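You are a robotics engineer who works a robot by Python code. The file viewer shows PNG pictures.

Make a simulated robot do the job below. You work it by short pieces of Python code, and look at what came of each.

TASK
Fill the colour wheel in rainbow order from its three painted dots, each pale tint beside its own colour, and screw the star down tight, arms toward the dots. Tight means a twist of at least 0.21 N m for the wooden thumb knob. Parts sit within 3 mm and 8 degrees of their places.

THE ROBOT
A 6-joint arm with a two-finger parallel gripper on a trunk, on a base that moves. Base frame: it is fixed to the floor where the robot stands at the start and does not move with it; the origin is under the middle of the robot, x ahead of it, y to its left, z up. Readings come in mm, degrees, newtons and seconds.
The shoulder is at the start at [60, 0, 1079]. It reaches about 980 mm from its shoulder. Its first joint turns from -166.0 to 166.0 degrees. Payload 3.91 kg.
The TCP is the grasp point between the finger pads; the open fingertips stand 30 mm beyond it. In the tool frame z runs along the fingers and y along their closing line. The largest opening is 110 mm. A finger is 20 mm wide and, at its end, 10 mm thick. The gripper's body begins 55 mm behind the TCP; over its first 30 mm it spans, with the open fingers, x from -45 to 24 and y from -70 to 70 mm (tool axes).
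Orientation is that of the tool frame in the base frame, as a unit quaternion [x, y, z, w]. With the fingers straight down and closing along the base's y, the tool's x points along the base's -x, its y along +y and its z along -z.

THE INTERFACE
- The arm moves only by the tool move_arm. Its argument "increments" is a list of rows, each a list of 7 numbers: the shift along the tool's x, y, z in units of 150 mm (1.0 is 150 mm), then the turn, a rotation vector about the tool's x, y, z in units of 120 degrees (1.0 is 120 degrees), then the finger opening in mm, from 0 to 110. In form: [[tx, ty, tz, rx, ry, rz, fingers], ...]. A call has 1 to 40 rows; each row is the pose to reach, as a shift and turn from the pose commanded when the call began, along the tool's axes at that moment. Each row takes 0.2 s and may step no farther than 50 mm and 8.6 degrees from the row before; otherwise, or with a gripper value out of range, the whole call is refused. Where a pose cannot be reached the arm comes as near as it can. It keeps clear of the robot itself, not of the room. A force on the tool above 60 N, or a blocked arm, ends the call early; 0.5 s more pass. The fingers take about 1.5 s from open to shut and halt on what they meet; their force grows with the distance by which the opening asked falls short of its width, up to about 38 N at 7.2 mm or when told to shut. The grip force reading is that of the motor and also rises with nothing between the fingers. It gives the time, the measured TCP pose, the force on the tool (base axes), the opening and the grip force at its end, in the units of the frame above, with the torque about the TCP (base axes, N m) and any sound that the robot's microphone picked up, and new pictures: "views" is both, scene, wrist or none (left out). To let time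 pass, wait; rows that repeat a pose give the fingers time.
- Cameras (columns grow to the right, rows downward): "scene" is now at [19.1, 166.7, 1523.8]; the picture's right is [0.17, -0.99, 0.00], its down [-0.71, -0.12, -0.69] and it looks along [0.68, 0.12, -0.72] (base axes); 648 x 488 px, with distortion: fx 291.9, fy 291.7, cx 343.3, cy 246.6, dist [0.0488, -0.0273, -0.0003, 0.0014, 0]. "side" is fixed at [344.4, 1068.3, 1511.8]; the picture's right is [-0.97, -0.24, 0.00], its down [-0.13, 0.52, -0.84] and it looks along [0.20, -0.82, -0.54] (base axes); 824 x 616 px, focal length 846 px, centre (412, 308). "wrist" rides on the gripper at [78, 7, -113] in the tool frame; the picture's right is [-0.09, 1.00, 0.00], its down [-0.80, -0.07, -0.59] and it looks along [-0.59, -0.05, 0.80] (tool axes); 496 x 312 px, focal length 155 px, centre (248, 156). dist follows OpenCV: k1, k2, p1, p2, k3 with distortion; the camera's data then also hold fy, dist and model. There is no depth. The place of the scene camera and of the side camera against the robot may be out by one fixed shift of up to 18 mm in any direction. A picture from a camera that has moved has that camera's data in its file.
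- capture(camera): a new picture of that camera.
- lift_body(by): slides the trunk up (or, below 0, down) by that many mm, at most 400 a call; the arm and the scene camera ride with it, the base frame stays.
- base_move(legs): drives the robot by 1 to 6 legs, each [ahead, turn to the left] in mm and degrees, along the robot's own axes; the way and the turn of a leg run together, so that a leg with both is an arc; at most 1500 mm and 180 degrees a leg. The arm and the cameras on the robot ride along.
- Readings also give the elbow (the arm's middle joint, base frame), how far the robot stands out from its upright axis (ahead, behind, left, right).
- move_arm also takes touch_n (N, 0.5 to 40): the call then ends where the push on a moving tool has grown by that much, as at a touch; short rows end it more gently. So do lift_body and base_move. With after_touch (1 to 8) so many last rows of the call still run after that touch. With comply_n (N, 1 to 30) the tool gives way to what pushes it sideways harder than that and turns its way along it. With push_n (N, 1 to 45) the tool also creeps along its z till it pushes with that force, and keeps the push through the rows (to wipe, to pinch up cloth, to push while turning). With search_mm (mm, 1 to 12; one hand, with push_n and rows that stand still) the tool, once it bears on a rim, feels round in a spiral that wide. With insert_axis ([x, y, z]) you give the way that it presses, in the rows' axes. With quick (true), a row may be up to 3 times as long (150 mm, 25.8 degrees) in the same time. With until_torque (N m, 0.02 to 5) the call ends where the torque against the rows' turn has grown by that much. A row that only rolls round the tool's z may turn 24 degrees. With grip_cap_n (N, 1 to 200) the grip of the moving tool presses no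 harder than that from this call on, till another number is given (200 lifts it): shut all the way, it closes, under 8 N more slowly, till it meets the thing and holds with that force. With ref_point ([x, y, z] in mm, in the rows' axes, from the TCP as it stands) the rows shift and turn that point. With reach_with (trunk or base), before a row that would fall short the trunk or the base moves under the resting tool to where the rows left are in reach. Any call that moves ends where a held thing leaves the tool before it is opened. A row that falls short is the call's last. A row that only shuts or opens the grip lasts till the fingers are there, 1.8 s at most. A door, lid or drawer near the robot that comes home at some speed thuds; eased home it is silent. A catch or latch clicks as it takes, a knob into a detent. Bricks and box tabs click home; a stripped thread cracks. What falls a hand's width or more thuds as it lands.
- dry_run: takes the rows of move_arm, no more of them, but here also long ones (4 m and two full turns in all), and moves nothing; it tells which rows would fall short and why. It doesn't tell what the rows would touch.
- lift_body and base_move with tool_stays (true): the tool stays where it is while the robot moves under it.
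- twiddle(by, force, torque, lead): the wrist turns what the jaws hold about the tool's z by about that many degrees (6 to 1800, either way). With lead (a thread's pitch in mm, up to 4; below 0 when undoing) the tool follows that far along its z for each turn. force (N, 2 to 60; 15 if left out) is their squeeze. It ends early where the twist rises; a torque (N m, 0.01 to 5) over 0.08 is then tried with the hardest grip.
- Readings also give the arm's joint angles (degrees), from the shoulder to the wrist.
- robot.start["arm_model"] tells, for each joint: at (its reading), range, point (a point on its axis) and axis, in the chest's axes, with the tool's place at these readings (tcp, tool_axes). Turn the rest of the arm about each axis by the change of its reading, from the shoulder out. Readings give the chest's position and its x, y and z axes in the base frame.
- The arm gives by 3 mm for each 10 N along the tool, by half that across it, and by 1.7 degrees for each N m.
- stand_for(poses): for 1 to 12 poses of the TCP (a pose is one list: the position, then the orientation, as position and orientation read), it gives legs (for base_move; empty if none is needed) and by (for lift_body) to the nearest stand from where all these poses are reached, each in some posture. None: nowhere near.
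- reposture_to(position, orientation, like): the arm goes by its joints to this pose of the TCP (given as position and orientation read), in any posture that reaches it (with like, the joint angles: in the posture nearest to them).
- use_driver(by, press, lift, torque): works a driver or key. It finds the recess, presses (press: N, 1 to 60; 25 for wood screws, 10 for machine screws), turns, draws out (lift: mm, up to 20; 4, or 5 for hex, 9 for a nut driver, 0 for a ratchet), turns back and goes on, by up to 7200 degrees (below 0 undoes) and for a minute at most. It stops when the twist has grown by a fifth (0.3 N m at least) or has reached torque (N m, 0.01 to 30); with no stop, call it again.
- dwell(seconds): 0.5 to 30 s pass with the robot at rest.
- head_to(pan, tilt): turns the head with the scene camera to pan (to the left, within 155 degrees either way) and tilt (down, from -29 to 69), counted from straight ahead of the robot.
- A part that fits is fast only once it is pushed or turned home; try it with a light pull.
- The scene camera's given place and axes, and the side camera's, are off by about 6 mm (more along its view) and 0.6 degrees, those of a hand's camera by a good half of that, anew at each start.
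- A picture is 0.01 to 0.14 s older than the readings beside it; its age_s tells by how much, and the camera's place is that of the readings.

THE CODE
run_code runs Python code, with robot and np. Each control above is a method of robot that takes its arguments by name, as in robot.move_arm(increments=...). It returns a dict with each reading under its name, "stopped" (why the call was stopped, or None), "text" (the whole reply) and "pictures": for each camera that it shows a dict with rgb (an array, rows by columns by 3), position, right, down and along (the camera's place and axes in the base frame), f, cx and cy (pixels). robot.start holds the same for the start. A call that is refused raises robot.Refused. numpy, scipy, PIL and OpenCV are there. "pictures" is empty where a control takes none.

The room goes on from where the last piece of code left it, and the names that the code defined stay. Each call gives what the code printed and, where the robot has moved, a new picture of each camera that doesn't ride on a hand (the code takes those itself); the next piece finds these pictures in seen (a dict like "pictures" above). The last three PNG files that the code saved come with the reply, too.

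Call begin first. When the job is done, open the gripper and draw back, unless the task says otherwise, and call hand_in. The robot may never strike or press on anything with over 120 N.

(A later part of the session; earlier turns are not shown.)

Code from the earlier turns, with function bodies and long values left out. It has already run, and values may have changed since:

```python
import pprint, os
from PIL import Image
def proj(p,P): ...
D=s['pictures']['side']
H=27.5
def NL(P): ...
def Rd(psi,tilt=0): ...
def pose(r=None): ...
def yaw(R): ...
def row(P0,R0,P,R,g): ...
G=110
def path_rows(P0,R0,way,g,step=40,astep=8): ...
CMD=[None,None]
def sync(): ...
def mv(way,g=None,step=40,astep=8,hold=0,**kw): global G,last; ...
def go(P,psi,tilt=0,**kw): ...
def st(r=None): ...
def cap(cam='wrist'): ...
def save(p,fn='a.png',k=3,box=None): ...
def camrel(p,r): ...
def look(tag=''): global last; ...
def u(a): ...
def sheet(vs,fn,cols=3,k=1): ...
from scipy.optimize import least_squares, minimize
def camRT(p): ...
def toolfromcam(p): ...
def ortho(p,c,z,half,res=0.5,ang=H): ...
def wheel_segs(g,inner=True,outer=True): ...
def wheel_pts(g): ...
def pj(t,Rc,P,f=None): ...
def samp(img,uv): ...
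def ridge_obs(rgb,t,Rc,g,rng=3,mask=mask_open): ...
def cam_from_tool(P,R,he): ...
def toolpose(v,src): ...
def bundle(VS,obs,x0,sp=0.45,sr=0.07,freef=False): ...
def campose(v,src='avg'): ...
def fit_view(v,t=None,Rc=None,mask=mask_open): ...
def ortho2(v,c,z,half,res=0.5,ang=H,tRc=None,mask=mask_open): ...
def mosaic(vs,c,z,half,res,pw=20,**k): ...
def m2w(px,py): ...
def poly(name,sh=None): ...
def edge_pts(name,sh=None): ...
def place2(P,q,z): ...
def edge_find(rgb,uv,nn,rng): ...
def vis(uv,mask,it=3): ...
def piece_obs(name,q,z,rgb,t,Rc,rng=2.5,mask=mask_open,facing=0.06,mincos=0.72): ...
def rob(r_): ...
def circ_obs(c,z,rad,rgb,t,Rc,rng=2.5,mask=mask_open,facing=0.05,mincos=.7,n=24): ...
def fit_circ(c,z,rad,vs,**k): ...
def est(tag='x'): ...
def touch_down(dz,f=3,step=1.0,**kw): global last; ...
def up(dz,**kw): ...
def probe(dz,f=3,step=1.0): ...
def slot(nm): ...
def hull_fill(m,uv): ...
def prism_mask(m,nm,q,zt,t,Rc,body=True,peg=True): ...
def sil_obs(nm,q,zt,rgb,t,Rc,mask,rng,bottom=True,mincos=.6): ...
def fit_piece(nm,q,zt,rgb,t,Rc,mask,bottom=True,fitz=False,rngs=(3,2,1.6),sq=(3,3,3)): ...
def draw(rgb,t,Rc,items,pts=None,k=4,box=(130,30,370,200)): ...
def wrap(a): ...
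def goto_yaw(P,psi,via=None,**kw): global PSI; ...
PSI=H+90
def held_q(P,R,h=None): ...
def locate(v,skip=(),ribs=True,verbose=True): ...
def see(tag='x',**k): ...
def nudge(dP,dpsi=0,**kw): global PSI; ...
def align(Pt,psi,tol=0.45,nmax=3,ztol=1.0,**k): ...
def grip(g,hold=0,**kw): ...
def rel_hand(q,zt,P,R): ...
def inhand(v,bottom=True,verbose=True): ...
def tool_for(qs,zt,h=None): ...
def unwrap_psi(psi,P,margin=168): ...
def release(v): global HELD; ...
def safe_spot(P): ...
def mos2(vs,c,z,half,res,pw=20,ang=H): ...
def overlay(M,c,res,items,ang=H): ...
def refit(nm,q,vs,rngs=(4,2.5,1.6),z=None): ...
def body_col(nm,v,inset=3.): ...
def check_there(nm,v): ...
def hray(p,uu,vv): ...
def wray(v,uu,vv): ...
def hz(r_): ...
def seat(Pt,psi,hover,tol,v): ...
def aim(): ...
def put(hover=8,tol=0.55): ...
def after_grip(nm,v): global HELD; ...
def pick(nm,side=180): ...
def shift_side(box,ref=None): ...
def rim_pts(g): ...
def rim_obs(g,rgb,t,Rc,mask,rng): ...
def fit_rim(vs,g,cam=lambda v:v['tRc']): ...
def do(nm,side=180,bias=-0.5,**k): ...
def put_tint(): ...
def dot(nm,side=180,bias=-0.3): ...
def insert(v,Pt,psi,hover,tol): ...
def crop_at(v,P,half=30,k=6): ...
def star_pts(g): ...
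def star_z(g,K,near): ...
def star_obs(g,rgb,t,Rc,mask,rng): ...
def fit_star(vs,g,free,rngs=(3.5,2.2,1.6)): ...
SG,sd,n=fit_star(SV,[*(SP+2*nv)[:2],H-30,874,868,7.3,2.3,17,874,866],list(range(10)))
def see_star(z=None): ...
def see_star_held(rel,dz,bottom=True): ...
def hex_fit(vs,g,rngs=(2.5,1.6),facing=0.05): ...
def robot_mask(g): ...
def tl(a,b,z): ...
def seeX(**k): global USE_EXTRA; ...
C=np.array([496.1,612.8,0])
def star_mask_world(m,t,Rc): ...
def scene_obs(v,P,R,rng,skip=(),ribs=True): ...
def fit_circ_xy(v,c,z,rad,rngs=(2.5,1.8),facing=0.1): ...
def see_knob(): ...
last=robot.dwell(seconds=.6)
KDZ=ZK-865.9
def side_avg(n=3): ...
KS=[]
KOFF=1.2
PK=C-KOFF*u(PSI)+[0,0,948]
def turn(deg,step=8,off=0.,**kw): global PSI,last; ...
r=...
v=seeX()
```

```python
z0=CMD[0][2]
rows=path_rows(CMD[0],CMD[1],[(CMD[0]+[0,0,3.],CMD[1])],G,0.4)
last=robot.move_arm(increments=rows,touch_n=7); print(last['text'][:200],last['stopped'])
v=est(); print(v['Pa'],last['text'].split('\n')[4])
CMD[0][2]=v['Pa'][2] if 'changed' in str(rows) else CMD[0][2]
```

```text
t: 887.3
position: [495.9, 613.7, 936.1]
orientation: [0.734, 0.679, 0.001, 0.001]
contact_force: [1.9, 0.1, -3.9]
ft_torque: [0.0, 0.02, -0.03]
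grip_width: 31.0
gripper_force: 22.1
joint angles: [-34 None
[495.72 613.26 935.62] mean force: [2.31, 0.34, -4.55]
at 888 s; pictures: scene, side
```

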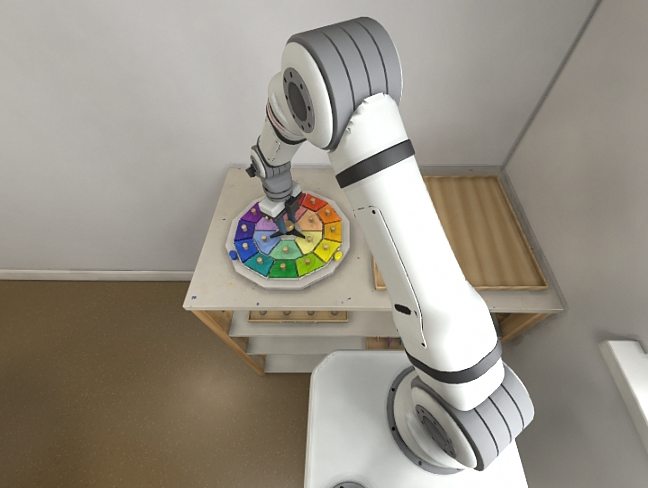

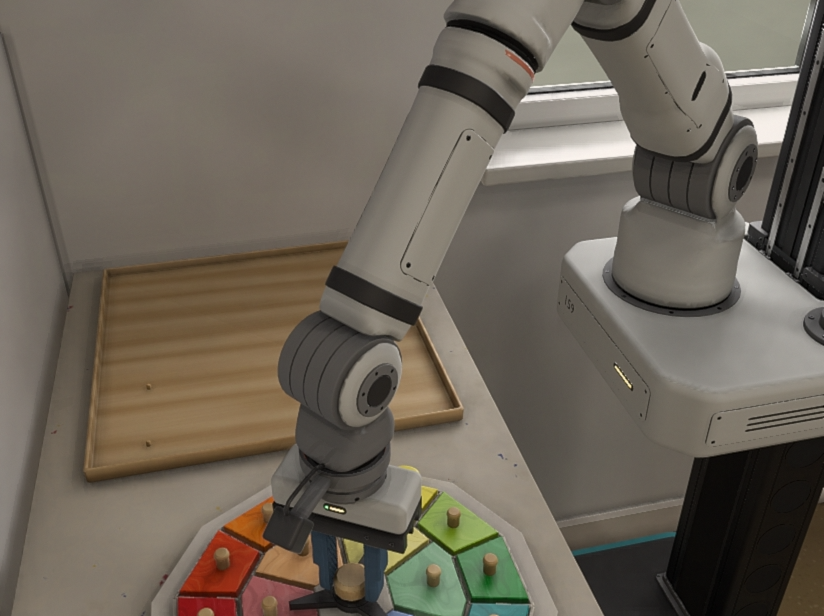

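```python
CMD[0][2]=z0+3
nudge(np.array([0,0,-1.7])); st()
def rewind(deg,zt):
    grip(42); assert last['grip_width']>39
    P=CMD[0].copy()
    turn(-deg,step=20)
    for i in range(5):
        v=seeX(verbose=False); e=C+[0,0,zt]-(v['Pl']*.75+v['Pa']*.25)
        if (np.linalg.norm(e[:2])<.45 and abs(e[2])<1) or i==4: break
        nudge(e*(.7 if i else .9))
    print(' centred',e); return v
v=rewind(300,935.5)
grip(0,grip_cap_n=25); st()
for i in range(4):
    r=turn(75,step=6.25,push_n=3,until_torque=0.1)
    if r['stopped']: break
v=seeX(); print(v['Pl']-C)
save(cap('side'),'b.png',10,(290,500,420,616))
```

```text
t 888.3 P [495.9 613.7 936.1] yaw -94.46 z [  0.16  -0.01 -57.3 ] err [-0.27  1.42 -0.37] F [3.6, 0.2, -0.2] T [-0.03, -0.01, -0.06] w 31.0 gf 21.9 J [-34.4, 41.4, 0.0, 99.0, -0.2, 39.5, 156.7]
psi 205.5 (meas -154.1) P [ -0.2   2.1 934.9] F [0.1, -0.1, 0.4] T [-0.01, 0.03, 0.04] w 41.9 J7 -144.0 [] []
 centred [-0.18  0.17  0.82]
t 896.3 P [495.8 613.7 936.6] yaw -154.46 z [  0.22   0.05 -57.3 ] err [0.72 2.78 0.05] F [2.7, -0.1, 0.7] T [-0.02, 0.03, -0.01] w 30.2 gf 20.9 J [-34.4, 41.3, 0.0, 99.4, -0.3, 39.1, -143.3]
psi 130.5 (meas 130.8) P [ -0.2   0.9 936.4] F [-0.2, -1.1, 2.4] T [0.0, 0.01, 0.06] w 30.0 J7 -68.8 [] []
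psi 55.5 (meas 55.7) P [ -0.3   0.9 936.1] F [-0.2, -0.6, 2.9] T [0.05, 0.03, 0.05] w 30.0 J7 6.4 [] []
psi -19.5 (meas -19.3) P [  0.1  -0.8 934.6] F [-0.5, -1.3, 2.0] T [0.01, 0.02, 0.04] w 30.0 J7 81.4 [] []
psi -94.5 (meas -94.5) P [  0.2  -0.9 934.3] F [2.7, 1.4, 1.9] T [-0.06, -0.06, 0.02] w 30.0 J7 156.2 [] []
  loc d [ 0.13  1.42 -0.38  0.01  0.05 -0.  ] n 229 ribs 0 res 0.44 vs cmd [1.11 2.44 0.75]
[  0.1    0.56 934.48]
at 908 s; pictures: scene, side, b.png
```

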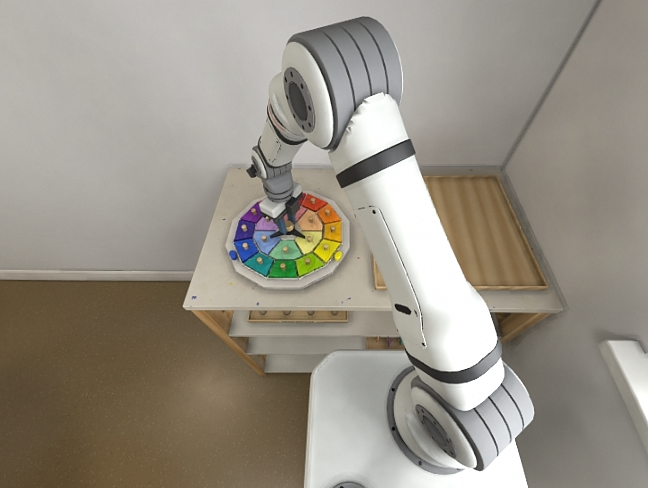

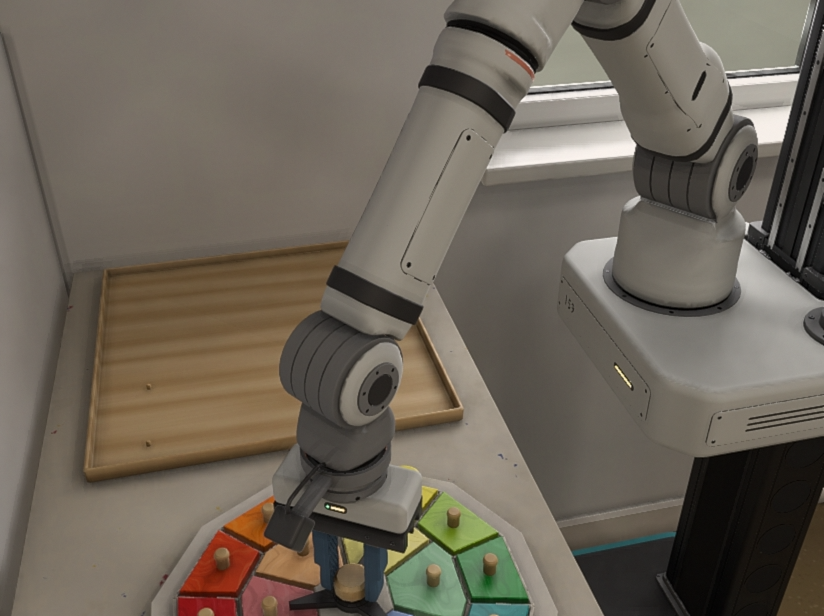

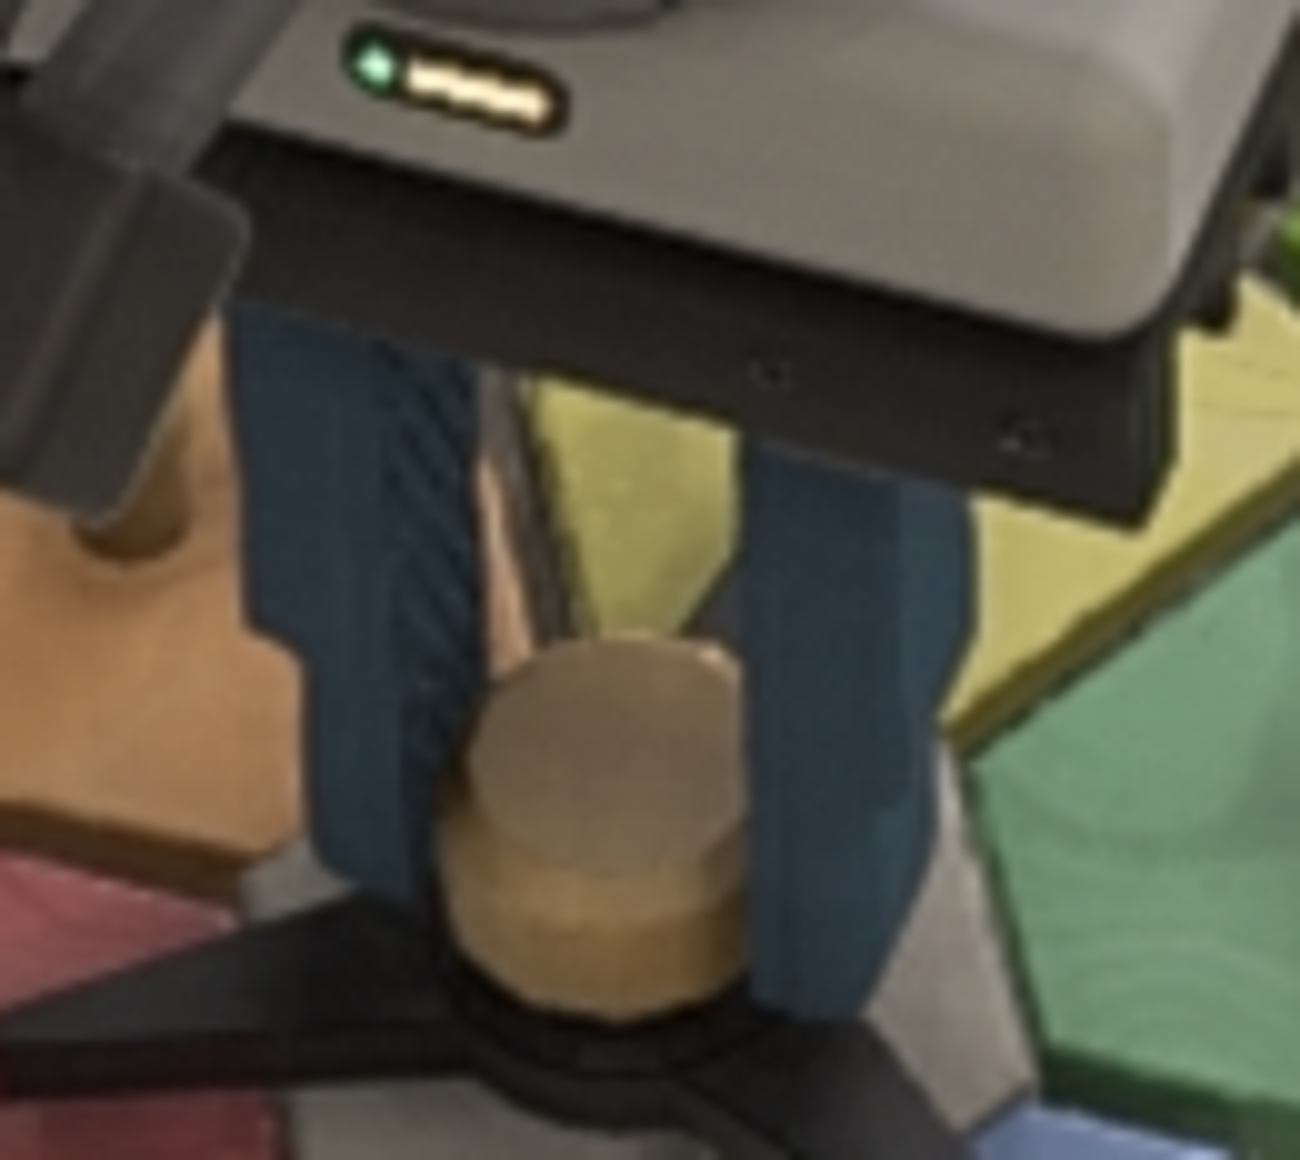

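```python
done=False
for k in range(2):
    v=rewind(300,934.3-0.8*k)
    grip(0,grip_cap_n=25); st()
    for i in range(4):
        r=turn(75,step=5,push_n=3,until_torque=0.1)
        if r['stopped']: done=True; break
    if done: break
v=seeX(); print(v['Pl']-C, last['ft_torque'])
save(cap('side'),'b.png',10,(290,500,420,616))
```

```text
psi 205.5 (meas -154.3) P [  0.9  -0.4 934.2] F [1.0, 1.0, 1.0] T [0.01, 0.02, 0.0] w 41.9 J7 -144.0 [] []
 centred [ 0.11 -0.47  0.14]
t 918.3 P [496.4 612.8 934.6] yaw -154.57 z [ -0.11  -0.03 -57.3 ] err [1.36 1.68 0.02] F [-0.6, -0.1, 0.9] T [0.02, -0.02, -0.01] w 31.1 gf 21.2 J [-34.2, 41.5, 0.0, 99.2, 0.2, 39.4, -143.8]
psi 130.5 (meas 130.6) P [  0.5  -1.1 933.5] F [1.9, 0.6, 3.1] T [-0.07, 0.04, 0.01] w 31.1 J7 -68.9 [] []
psi 55.5 (meas 55.5) P [  0.8  -1.  933.3] F [1.5, 0.5, 3.1] T [0.02, -0.16, 0.01] w 31.1 J7 6.2 [] []
psi -19.5 (meas -19.3) P [  0.8  -1.2 933.1] F [2.2, 0.8, 2.4] T [-0.02, 0.05, 0.01] w 31.1 J7 81.6 [] []
psi -94.5 (meas -94.5) P [  0.2  -0.7 932.5] F [2.0, 1.0, 2.6] T [-0.04, 0.01, 0.01] w 31.1 J7 156.4 [] []
psi 205.5 (meas -154.1) P [  1.3   0.2 931.5] F [0.5, 0.0, 0.4] T [0.02, 0.01, 0.03] w 42.1 J7 -143.9 [] []
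 centred [ 0.26 -0.08  0.13]
t 940.1 P [495.  612.3 933.4] yaw -154.46 z [  0.09   0.14 -57.3 ] err [ 0.01  1.17 -0.23] F [-0.5, 0.5, -0.2] T [-0.02, 0.0, -0.01] w 31.0 gf 21.9 J [-34.3, 41.5, 0.0, 99.4, 0.0, 39.0, -143.7]
psi 130.5 (meas 130.6) P [ -1.    0.  933.2] F [-0.1, -0.3, 2.0] T [-0.03, -0.03, 0.04] w 31.0 J7 -68.5 [] []
psi 55.5 (meas 55.7) P [ -0.6   0.  933. ] F [2.6, 0.7, 3.0] T [-0.04, 0.0, 0.02] w 31.0 J7 6.4 [] []
psi -19.5 (meas -19.3) P [ -0.1  -0.4 933.6] F [2.8, 1.2, 2.7] T [-0.11, -0.01, 0.04] w 30.7 J7 81.5 [] []
psi -94.5 (meas -94.5) P [ -0.3  -0.5 933.4] F [-0.1, -0.4, 2.6] T [-0.03, -0.02, 0.05] w 30.7 J7 156.6 [] []
  loc d [ 0.66  1.35 -1.04  0.01  0.05 -0.01] n 223 ribs 0 res 0.52 vs cmd [ 1.19  2.01 -0.37]
[  0.08   0.34 932.25] [0.0, -0.02, 0.04]
at 954 s; pictures: scene, side, b.png
```

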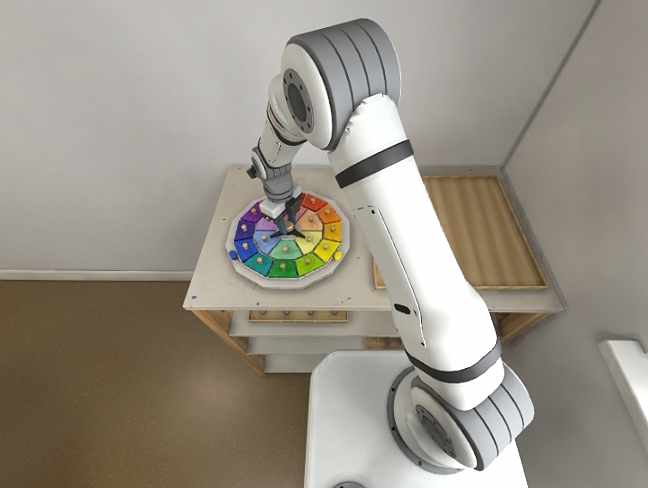

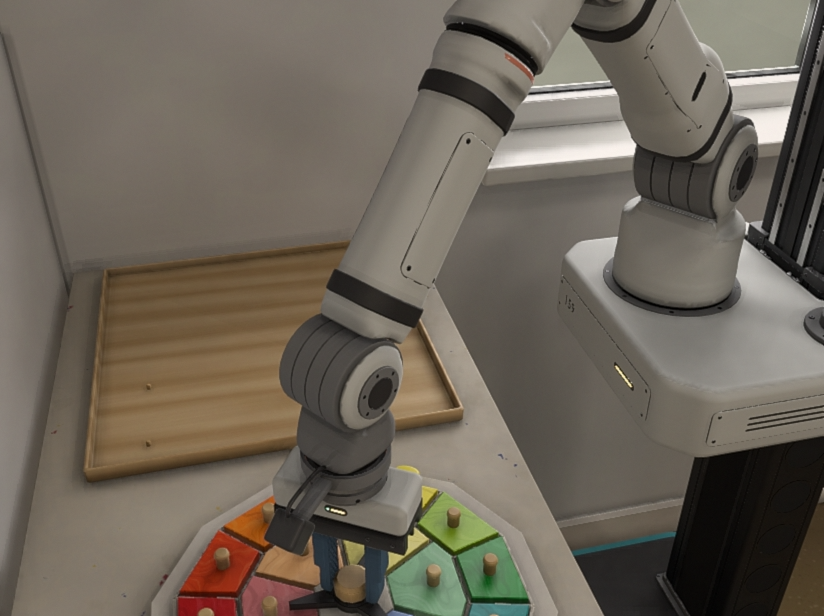

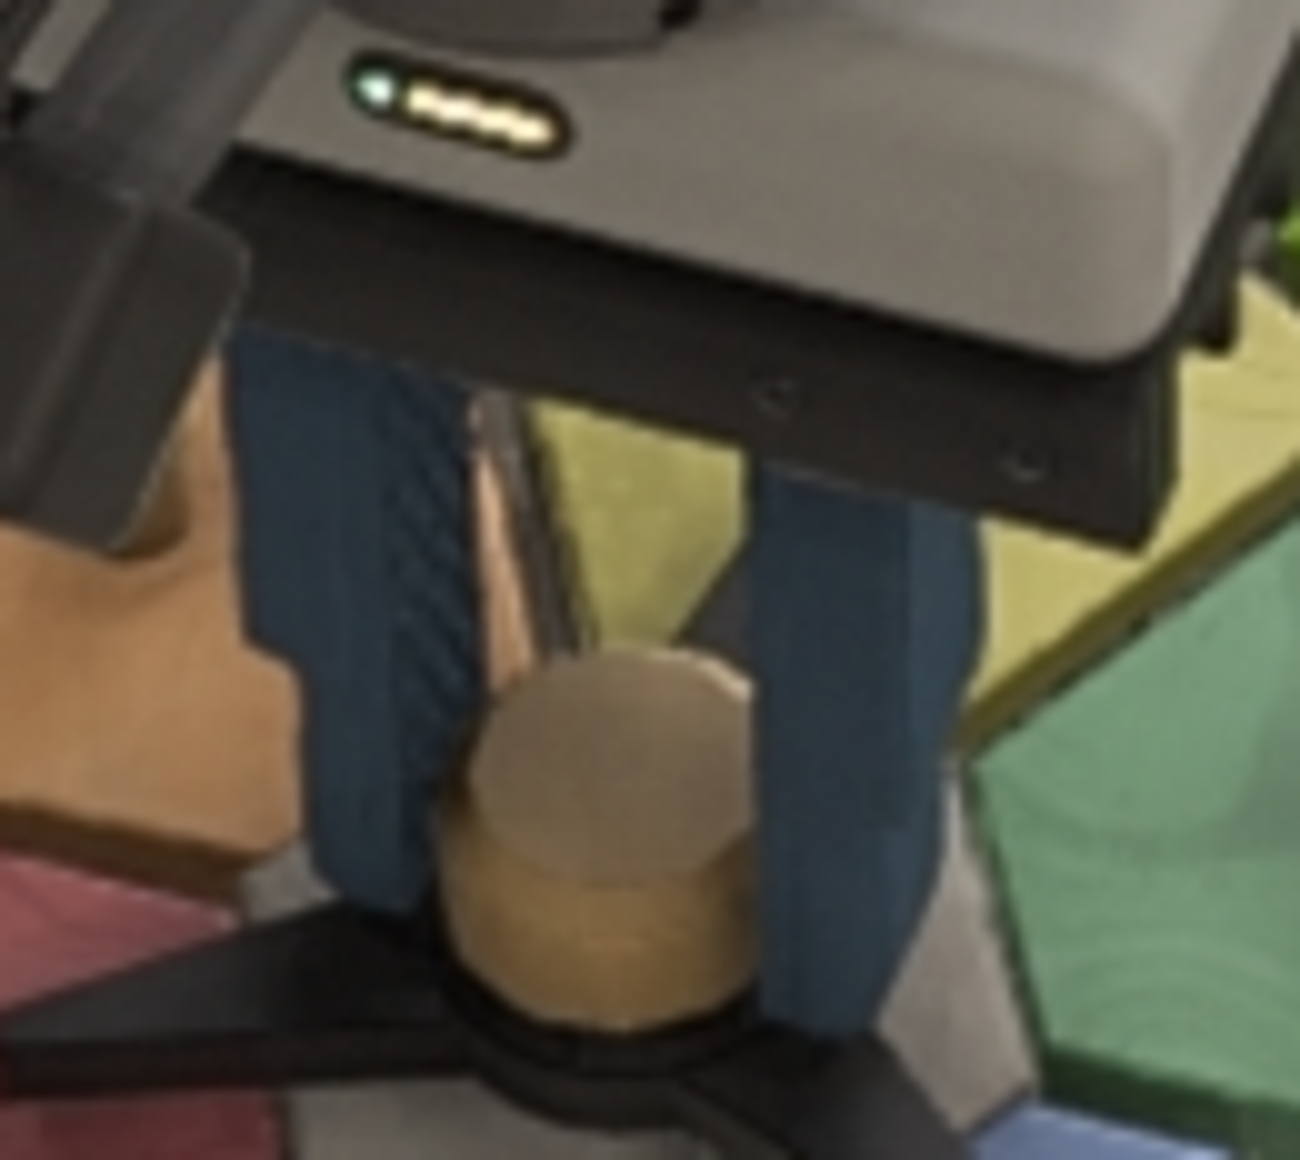

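```python
done=False
for k in range(2):
    v=rewind(300,933.0)
    grip(0,grip_cap_n=200); st()
    for i in range(4):
        r=turn(75,step=2.5,push_n=2,until_torque=0.1)
        if r['stopped']: done=True; break
    if done: break
def tq(n=6):
    global last
    T=[]
    for i in range(n): last=robot.dwell(seconds=.5); T.append(last['ft_torque'])
    T=np.array(T); print('  torque',T.mean(0),'z each',T[:,2],'F',last['text'].split('\n')[4]); return T[:,2].mean()
tq(); v=seeX(); print(v['Pl']-C)
save(cap('side'),'b.png',10,(290,500,420,616))
```

```text
psi 205.5 (meas -154.3) P [ -1.2  -0.4 932.7] F [0.5, 0.5, 0.2] T [0.02, 0.02, 0.0] w 41.7 J7 -143.5 [] []
 centred [-0.43 -0.28 -0.1 ]
t 964.2 P [496.1 612.3 932.6] yaw -154.59 z [  0.2    0.16 -57.3 ] err [ 0.55  1.38 -1.62] F [-1.9, -0.4, 0.9] T [0.16, 0.0, -0.04] w 29.4 gf 38.0 J [-34.3, 41.5, 0.0, 99.4, 0.0, 38.9, -143.5]
psi 130.5 (meas 130.6) P [  0.4   0.6 932.4] F [-3.0, 3.2, 3.0] T [0.15, 0.09, 0.02] w 29.4 J7 -69.0 [] []
psi 55.5 (meas 55.8) P [  0.8   0.3 932.2] F [-0.1, 3.7, 1.9] T [-0.03, -0.02, 0.05] w 29.4 J7 5.9 [] []
psi -1.7 (meas -1.7) P [  1.7  -0.7 932.6] F [0.5, 0.2, 1.3] T [-0.1, 0.03, -0.07] w 29.4 J7 63.7 ['stopped in row 24: the torque grew by the amount asked; the commanded pose is now the measured one'] []
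  torque [-0.01  0.01 -0.02] z each [-0.06  0.   -0.01  0.   -0.03  0.  ] F mean force: [-0.11, 0.0, 0.51]
  loc d [-0.49  1.46 -0.23 -0.07 -0.   -0.11] n 265 ribs 3 res 0.46 vs cmd [ 1.16  2.02 -0.15]
[  0.61   0.14 932.06]
at 988 s; pictures: scene, side, b.png
```

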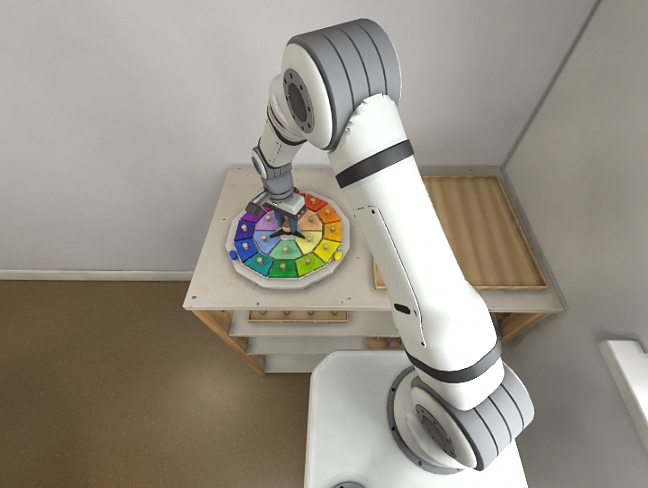

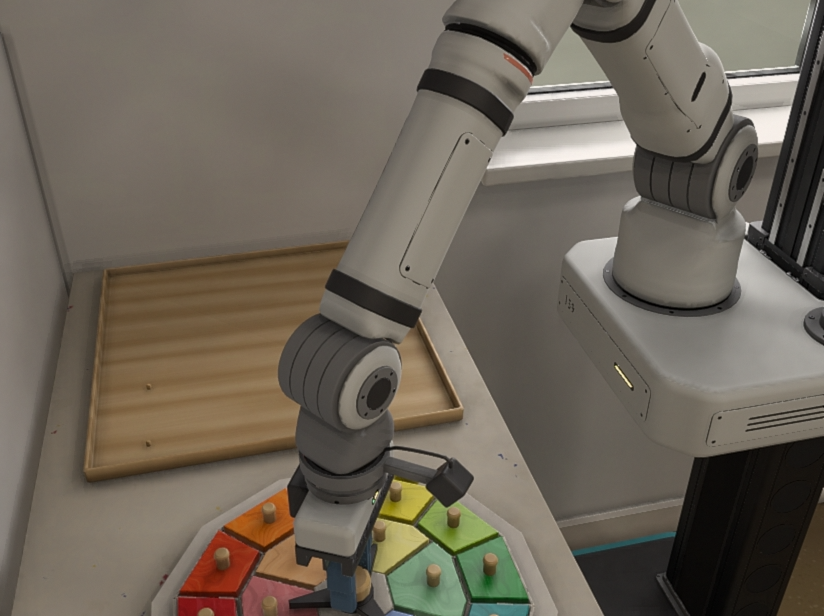

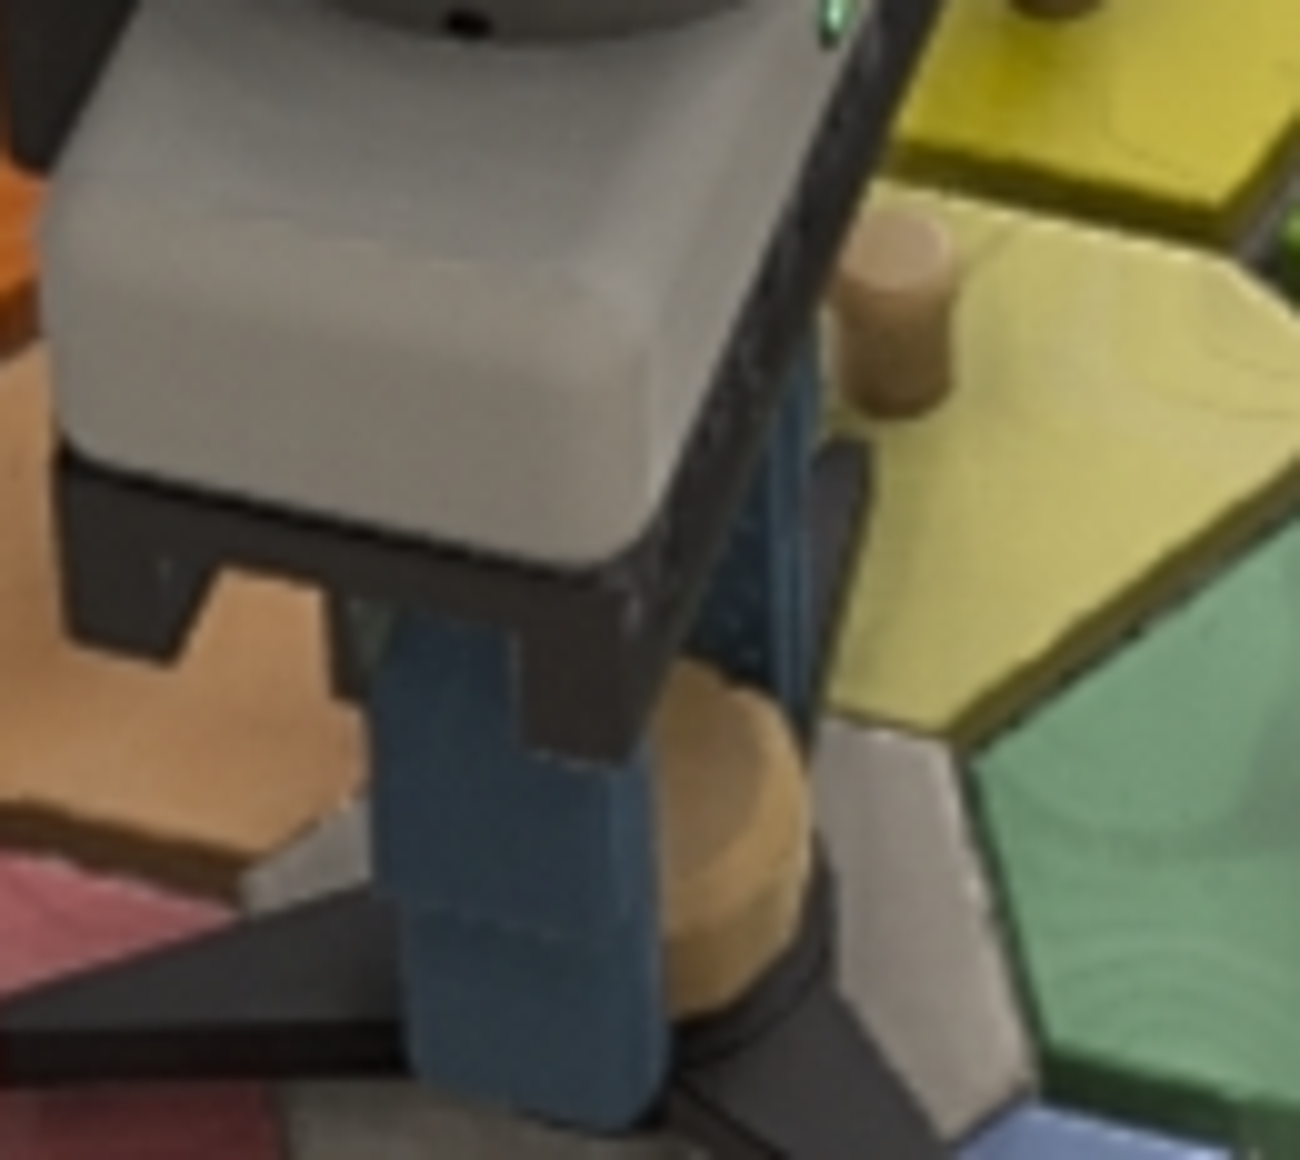

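```python
sync(); PSI=yaw(CMD[1]); LOG=[]
for i in range(14):
    r=turn(2,step=1); T1=r['ft_torque'][2]; T=tq(3); LOG.append((PSI,T1,T))
    if max(T,(T1+T)/2)>0.22: break
```

```text
psi -3.5 (meas -3.0) P [  1.7  -0.7 932.6] F [-0.4, 0.6, -0.3] T [0.15, 0.03, 0.18] w 29.4 J7 64.9 [] []
  torque [-0.09  0.04  0.05] z each [ 0.11  0.06 -0.03] F mean force: [-0.02, -0.32, 0.71]
psi -5.5 (meas -5.0) P [  1.7  -0.8 932.6] F [-1.7, -1.2, 1.2] T [0.04, 0.0, 0.18] w 29.4 J7 67.0 [] []
  torque [-0.02 -0.    0.05] z each [0.07 0.02 0.06] F mean force: [-0.5, -0.58, 0.54]
psi -7.5 (meas -7.1) P [  1.7  -0.8 932.5] F [-0.1, -2.1, 1.1] T [-0.03, 0.02, 0.18] w 29.4 J7 69.1 [] []
  torque [ 0.04 -0.01  0.03] z each [0.02 0.04 0.03] F mean force: [-0.29, -0.65, 0.58]
psi -9.5 (meas -9.1) P [  1.7  -0.8 932.5] F [-1.2, -0.2, 1.2] T [-0.08, 0.0, 0.14] w 29.4 J7 71.1 [] []
  torque [0.   0.03 0.04] z each [0.04 0.08 0.01] F mean force: [-0.72, -0.66, 3.77]
psi -11.5 (meas -11.0) P [  1.7  -0.8 932.5] F [0.9, 0.0, 2.4] T [-0.05, -0.06, 0.22] w 29.4 J7 73.0 [] []
  torque [-0.07  0.02  0.06] z each [0.08 0.08 0.03] F mean force: [-0.15, -0.43, 3.47]
psi -13.5 (meas -12.9) P [  1.7  -0.8 932.5] F [-0.1, -0.5, 0.7] T [0.08, 0.0, 0.21] w 29.4 J7 74.9 [] []
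  torque [ 0.03 -0.    0.05] z each [0.1  0.05 0.01] F mean force: [-0.75, -0.43, 0.92]
psi -15.5 (meas -14.9) P [  1.7  -0.9 932.5] F [-0.3, 0.4, 2.9] T [-0.09, -0.02, 0.19] w 29.4 J7 76.9 [] []
  torque [-0.07  0.04  0.06] z each [ 0.1   0.08 -0.01] F mean force: [-0.58, -0.72, 3.06]
psi -17.5 (meas -16.7) P [  1.7  -0.9 932.5] F [0.2, -1.0, 3.3] T [0.0, 0.02, 0.2] w 29.4 J7 78.7 [] []
  torque [-0.07  0.01  0.09] z each [0.11 0.12 0.05] F mean force: [-0.61, -0.2, 3.21]
psi -19.5 (meas -18.6) P [  1.7  -0.9 932.5] F [-0.9, 0.0, 0.9] T [0.13, -0.01, 0.16] w 29.4 J7 80.6 [] []
  torque [0.   0.01 0.08] z each [0.13 0.06 0.04] F mean force: [-0.61, -0.06, 0.56]
psi -21.5 (meas -20.9) P [  1.7  -0.9 932.5] F [-0.3, -0.9, 0.6] T [0.02, 0.02, 0.2] w 29.4 J7 82.9 [] []
  torque [-0.06  0.03  0.05] z each [0.04 0.07 0.05] F mean force: [-0.13, -0.89, 1.09]
psi -23.5 (meas -22.7) P [  1.7  -1.  932.5] F [-2.6, -1.5, 0.8] T [0.03, 0.02, 0.22] w 29.4 J7 84.6 [] []
  torque [ 0.04 -0.02  0.08] z each [0.13 0.09 0.02] F mean force: [-3.04, -1.85, 0.92]
psi -25.5 (meas -24.7) P [  1.7  -1.  932.5] F [-0.4, -0.8, 1.5] T [-0.04, 0.02, 0.21] w 29.4 J7 86.6 [] []
  torque [ 0.05 -0.03  0.09] z each [0.12 0.11 0.03] F mean force: [-0.32, -0.2, 0.85]
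psi -27.5 (meas -27.1) P [  1.7  -1.1 932.4] F [0.2, -0.4, -0.1] T [0.04, -0.03, 0.2] w 29.4 J7 88.9 [] []
  torque [-0.05  0.03  0.07] z each [0.09 0.09 0.03] F mean force: [-0.35, -0.68, 1.1]
psi -29.5 (meas -29.0) P [  1.7  -1.1 932.4] F [-0.5, -0.4, 2.7] T [-0.03, 0.0, 0.27] w 29.4 J7 90.8 [] []
  torque [0.01 0.02 0.07] z each [0.12 0.05 0.04] F mean force: [-0.18, -0.5, 3.03]
at 1019 s; pictures: scene, side
```

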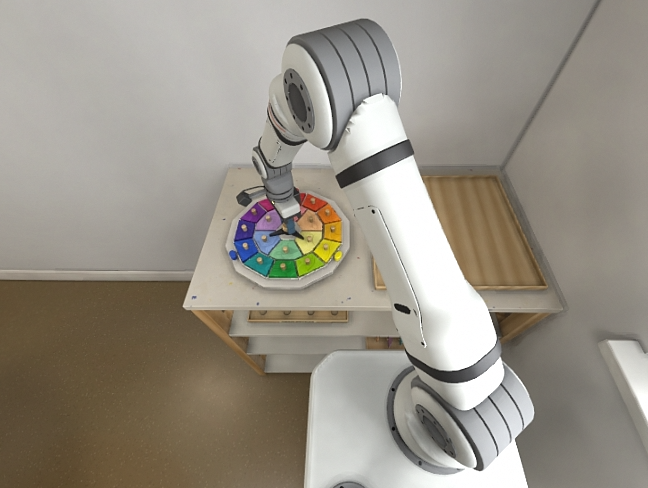

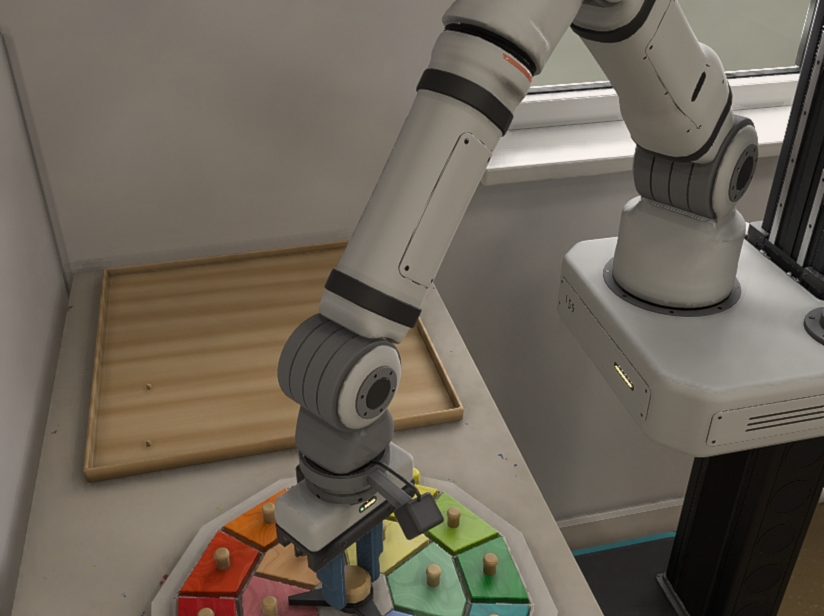

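```python
last=robot.dwell(seconds=2); tq(3); p0=PSI
r=turn(20,step=1,until_torque=0.27); print('turned',p0-PSI)
print(r['text'])
```

```text
torque [ 0.04 -0.02  0.04] z each [0.02 0.02 0.08] F mean force: [-0.33, -0.11, 3.81]
psi -49.5 (meas -48.8) P [  1.2  -0.5 932.5] F [-2.2, -0.9, 1.0] T [0.03, -0.02, 0.32] w 29.4 J7 110.5 [] []
turned 20.0
t: 1029.7
position: [497.3, 612.3, 932.5]
orientation: [0.413, 0.911, 0.001, -0.001]
contact_force: [-2.2, -0.9, 1.0]
ft_torque: [0.03, -0.02, 0.32]
grip_width: 29.4
gripper_force: 38.4
joint angles: [-34.2, 41.7, 0.0, 99.3, 0.1, 38.9, 110.5]
elbow: [372.4, 379.6, 1400.7]
joints allow a turn about the tool's z of: [60.0, -280.0]
trunk travel left (down, up): [-553.0, 57.0]
robot x, y, heading: [180.7, 94.6, 27.8]
stands out: [580.0, 260.0, 414.0, 263.0]
chest position: [181.6, 93.0, 1127.3]
chest axes: [[0.886, 0.4636, 0.0002], [-0.4636, 0.886, 0.0], [-0.0002, -0.0001, 1.0]]
head pan, tilt: [0.0, 55.1]
at 1030 s; pictures: scene, side
```

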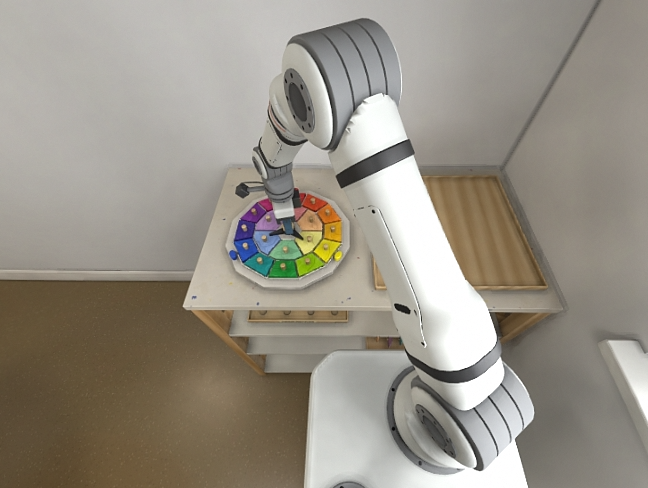

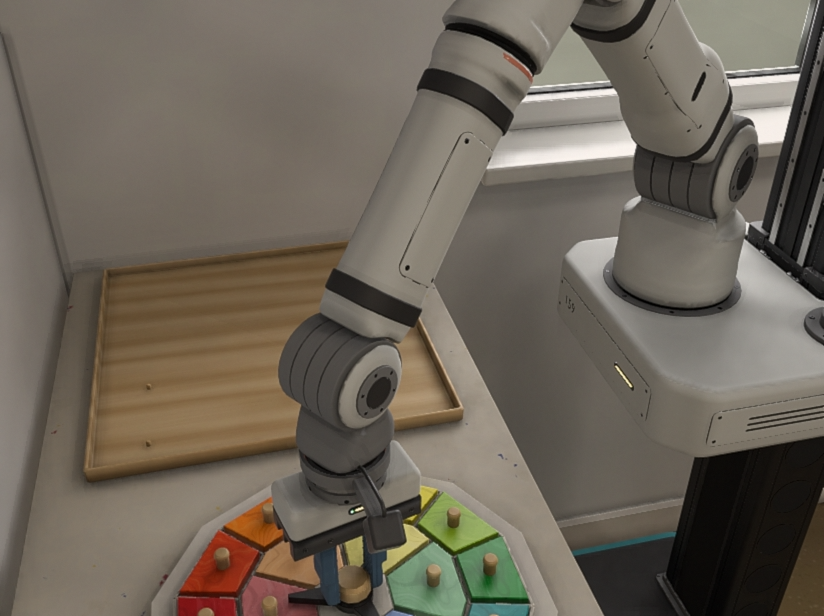

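```python
v=seeX(); g=SG.copy(); g[:3]=[C[0],C[1],H]; g[[3,4,8,9]]+=25.2
USE_EXTRA=True
for a in (0,-3,-6,-9):
    g[2]=H+a; gg,sd,n=fit_star([v],g,[0,1,2]); print(gg[:3]-[C[0],C[1],H],sd,n)
USE_EXTRA=False
save(v['p'],'a.png',5,(120,20,380,200)); save(cap('side'),'b.png',6,(200,460,520,616))
```

```text
loc d [-0.24  0.81 -0.85  0.07  0.   -0.06] n 238 ribs 0 res 0.42 vs cmd [-1.22  0.51 -0.71]
[5.13 0.97 1.31] 0.6757238757458742 15
[ 9.36 -2.03 -0.83] 0.7018223540074716 14
[ 1.21  0.27 -7.75] 0.27546360737341097 24
[ 1.16  0.26 -7.81] 0.2959588547937991 25
at 1030 s; pictures: scene, side, a.png, b.png
```

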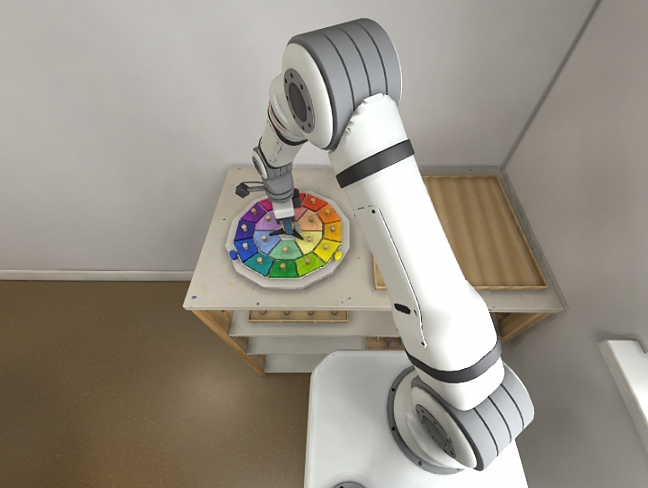

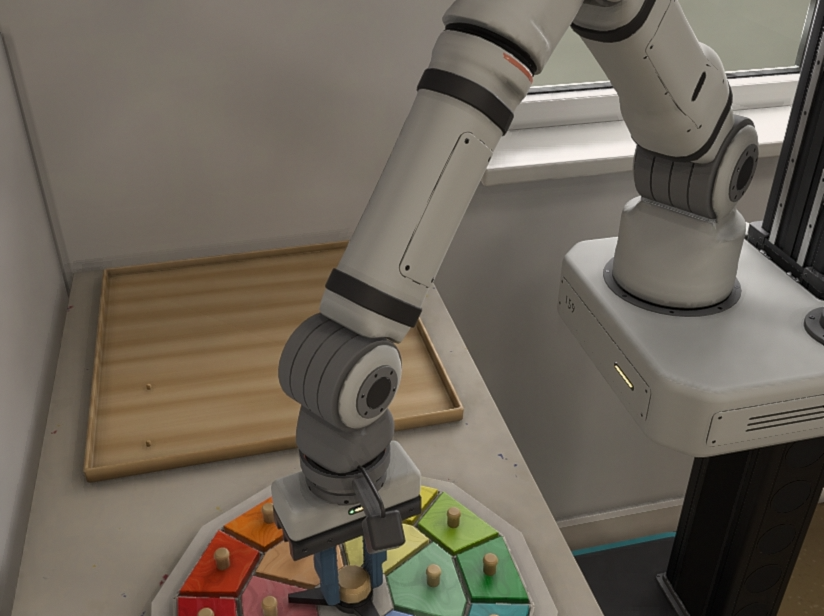

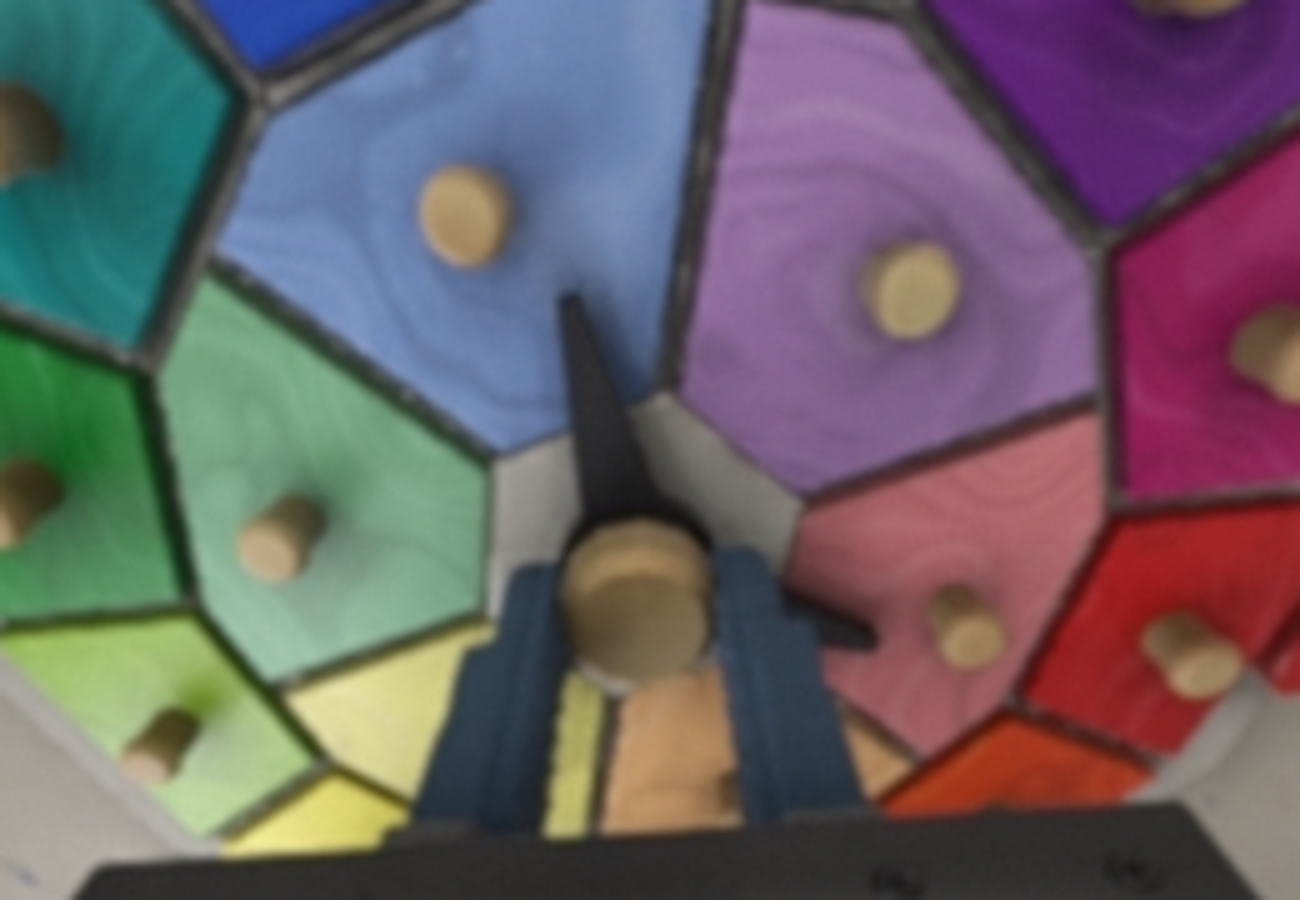

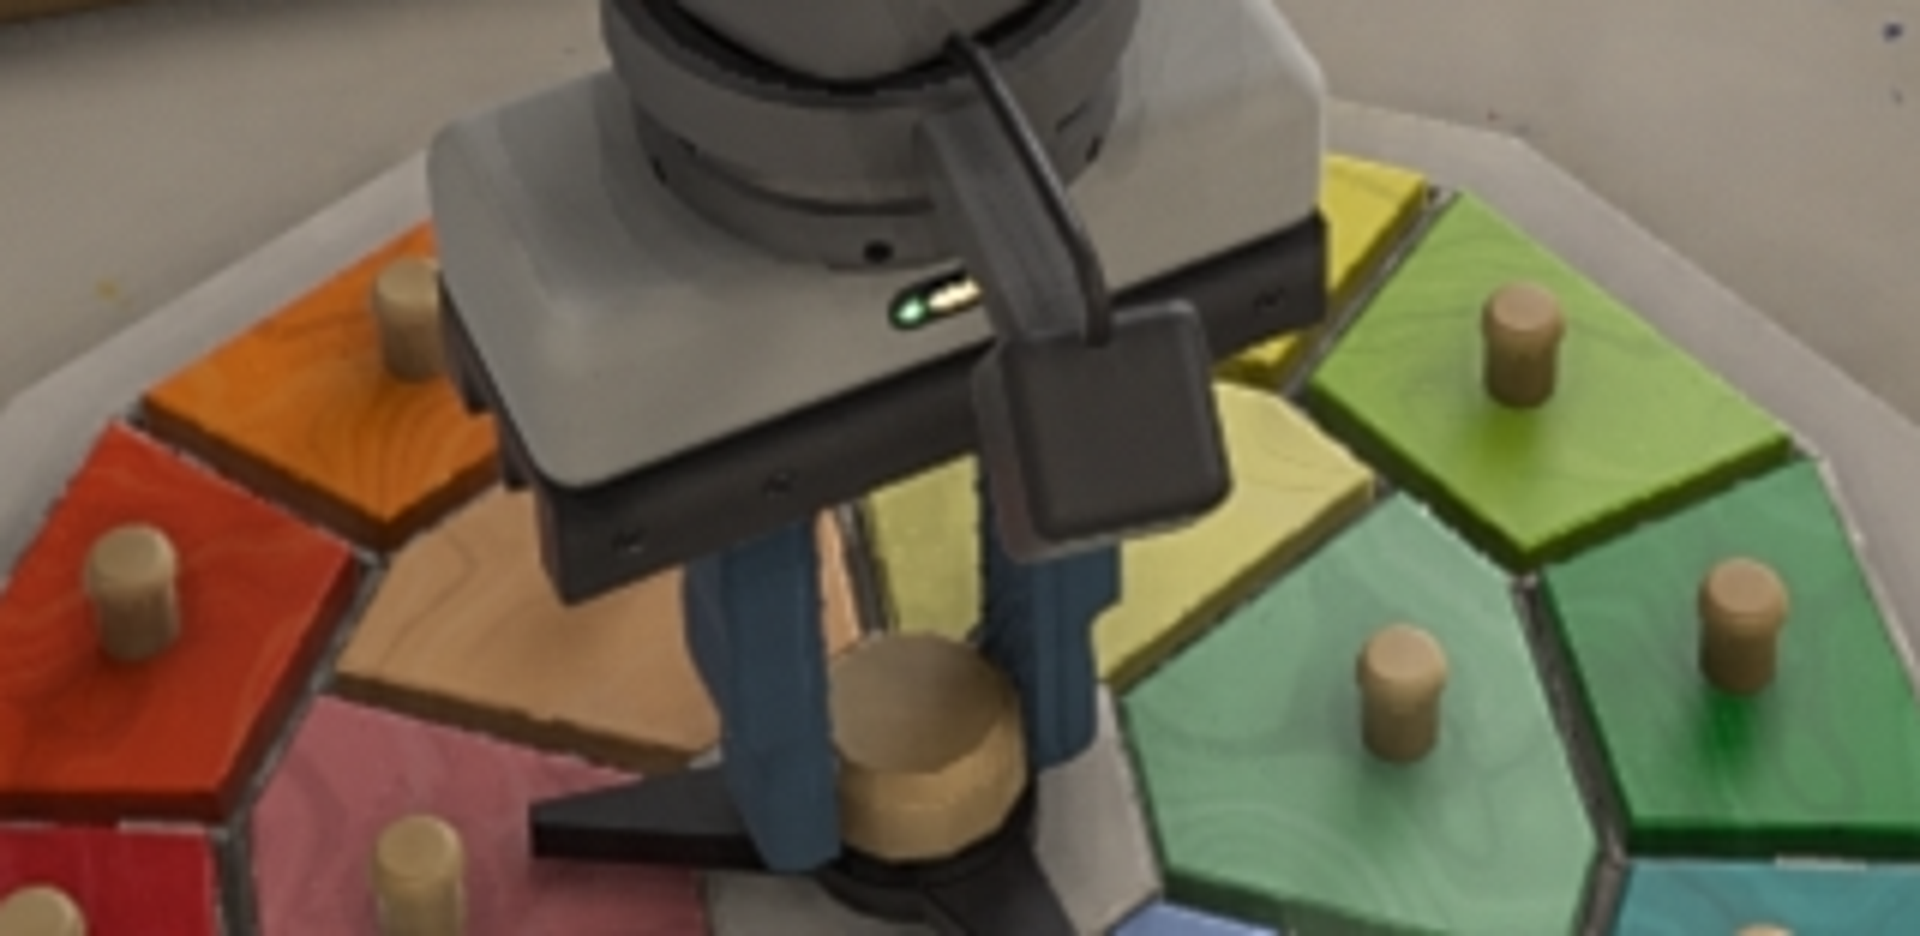

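```python
KNOB_PSI=-48.8
grip(44); nudge(np.array([0,0,28.]),step=10)
def star_mask_world(m,t,Rc,da=(-10,0,10)):
    hull_fill(m,pj(t,Rc,np.array([C+19*u(a)+[0,0,z] for a in range(0,360,30) for z in (891,917)])))
    for k in range(3):
        hull_fill(m,pj(t,Rc,np.array([C+r_*u(H+120*k+d)+sg*w*u(H+120*k+d+90)+[0,0,z] for d in da for r_,w in ((15,10),(56,3.5)) for sg in (1,-1) for z in (891,899)])))
def star_measure(vs,a0):
    g=SG.copy(); g[:3]=[C[0],C[1],H+a0]; g[[3,4,8,9]]+=25.2; g[3]=897.5
    for rng in (3.5,2.2,1.6):
        ob=[]
        for v in vs:
            m=robot_mask(v['g']); hull_fill(m,pj(*v['tRc'],np.array([C+16.5*u(a)+[0,0,z] for a in range(0,360,30) for z in (900,916)])))
            ob.append((v['tRc'],star_obs(g,v['p']['rgb'],*v['tRc'],m,rng)))
        def f(x):
            gg=g.copy(); gg[:3]=x; P,N,K=star_pts(gg); out=[]
            for c_,(ix,near,o,nn) in ob:
                Q=P[ix].copy(); Q[:,2]=star_z(gg,K[ix],near); out.append(((pj(*c_,Q)-o)*nn).sum(1))
            return np.concatenate(out)
        r_=least_squares(f,g[:3],loss='soft_l1',f_scale=.3); g[:3]=r_.x
    print('star off',g[:2]-C[:2],'angle %.2f'%(g[2]-H),'sd %.2f'%r_.fun.std(),len(r_.fun)); return g
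W5=[]
for dpsi,off in [(-60,55),(60,55)]:
    goto_yaw(C+[0,0,962]+off*u(H+dpsi),H+dpsi,g=60); W5.append(see(verbose=False))
g=star_measure(W5,-7)
save(mos2(W5,C,897,90,.2),'a.png',1)
import glob,json
fs=sorted(glob.glob('pics/*_side.png'),key=os.path.getmtime); print(fs[-14:])
sheet([np.array(Image.open(f).convert('RGB'))[580:616,270:340] for f in fs[-12:]],'b.png',3,7)
```

```text
star off [0.53 0.45] angle -8.78 sd 0.33 105
['pics/607_side.png', 'pics/1057_side.png', 'pics/1290_side.png', 'pics/1012_side.png', 'pics/615_side.png', 'pics/1144_side.png', 'pics/1158_side.png', 'pics/612_side.png', 'pics/1039_side.png', 'pics/1119_side.png', 'pics/627_side.png', 'pics/142_side.png', 'pics/000_side.png', 'pics/995_side.png']
at 1038 s; pictures: scene, side, a.png, b.png
```

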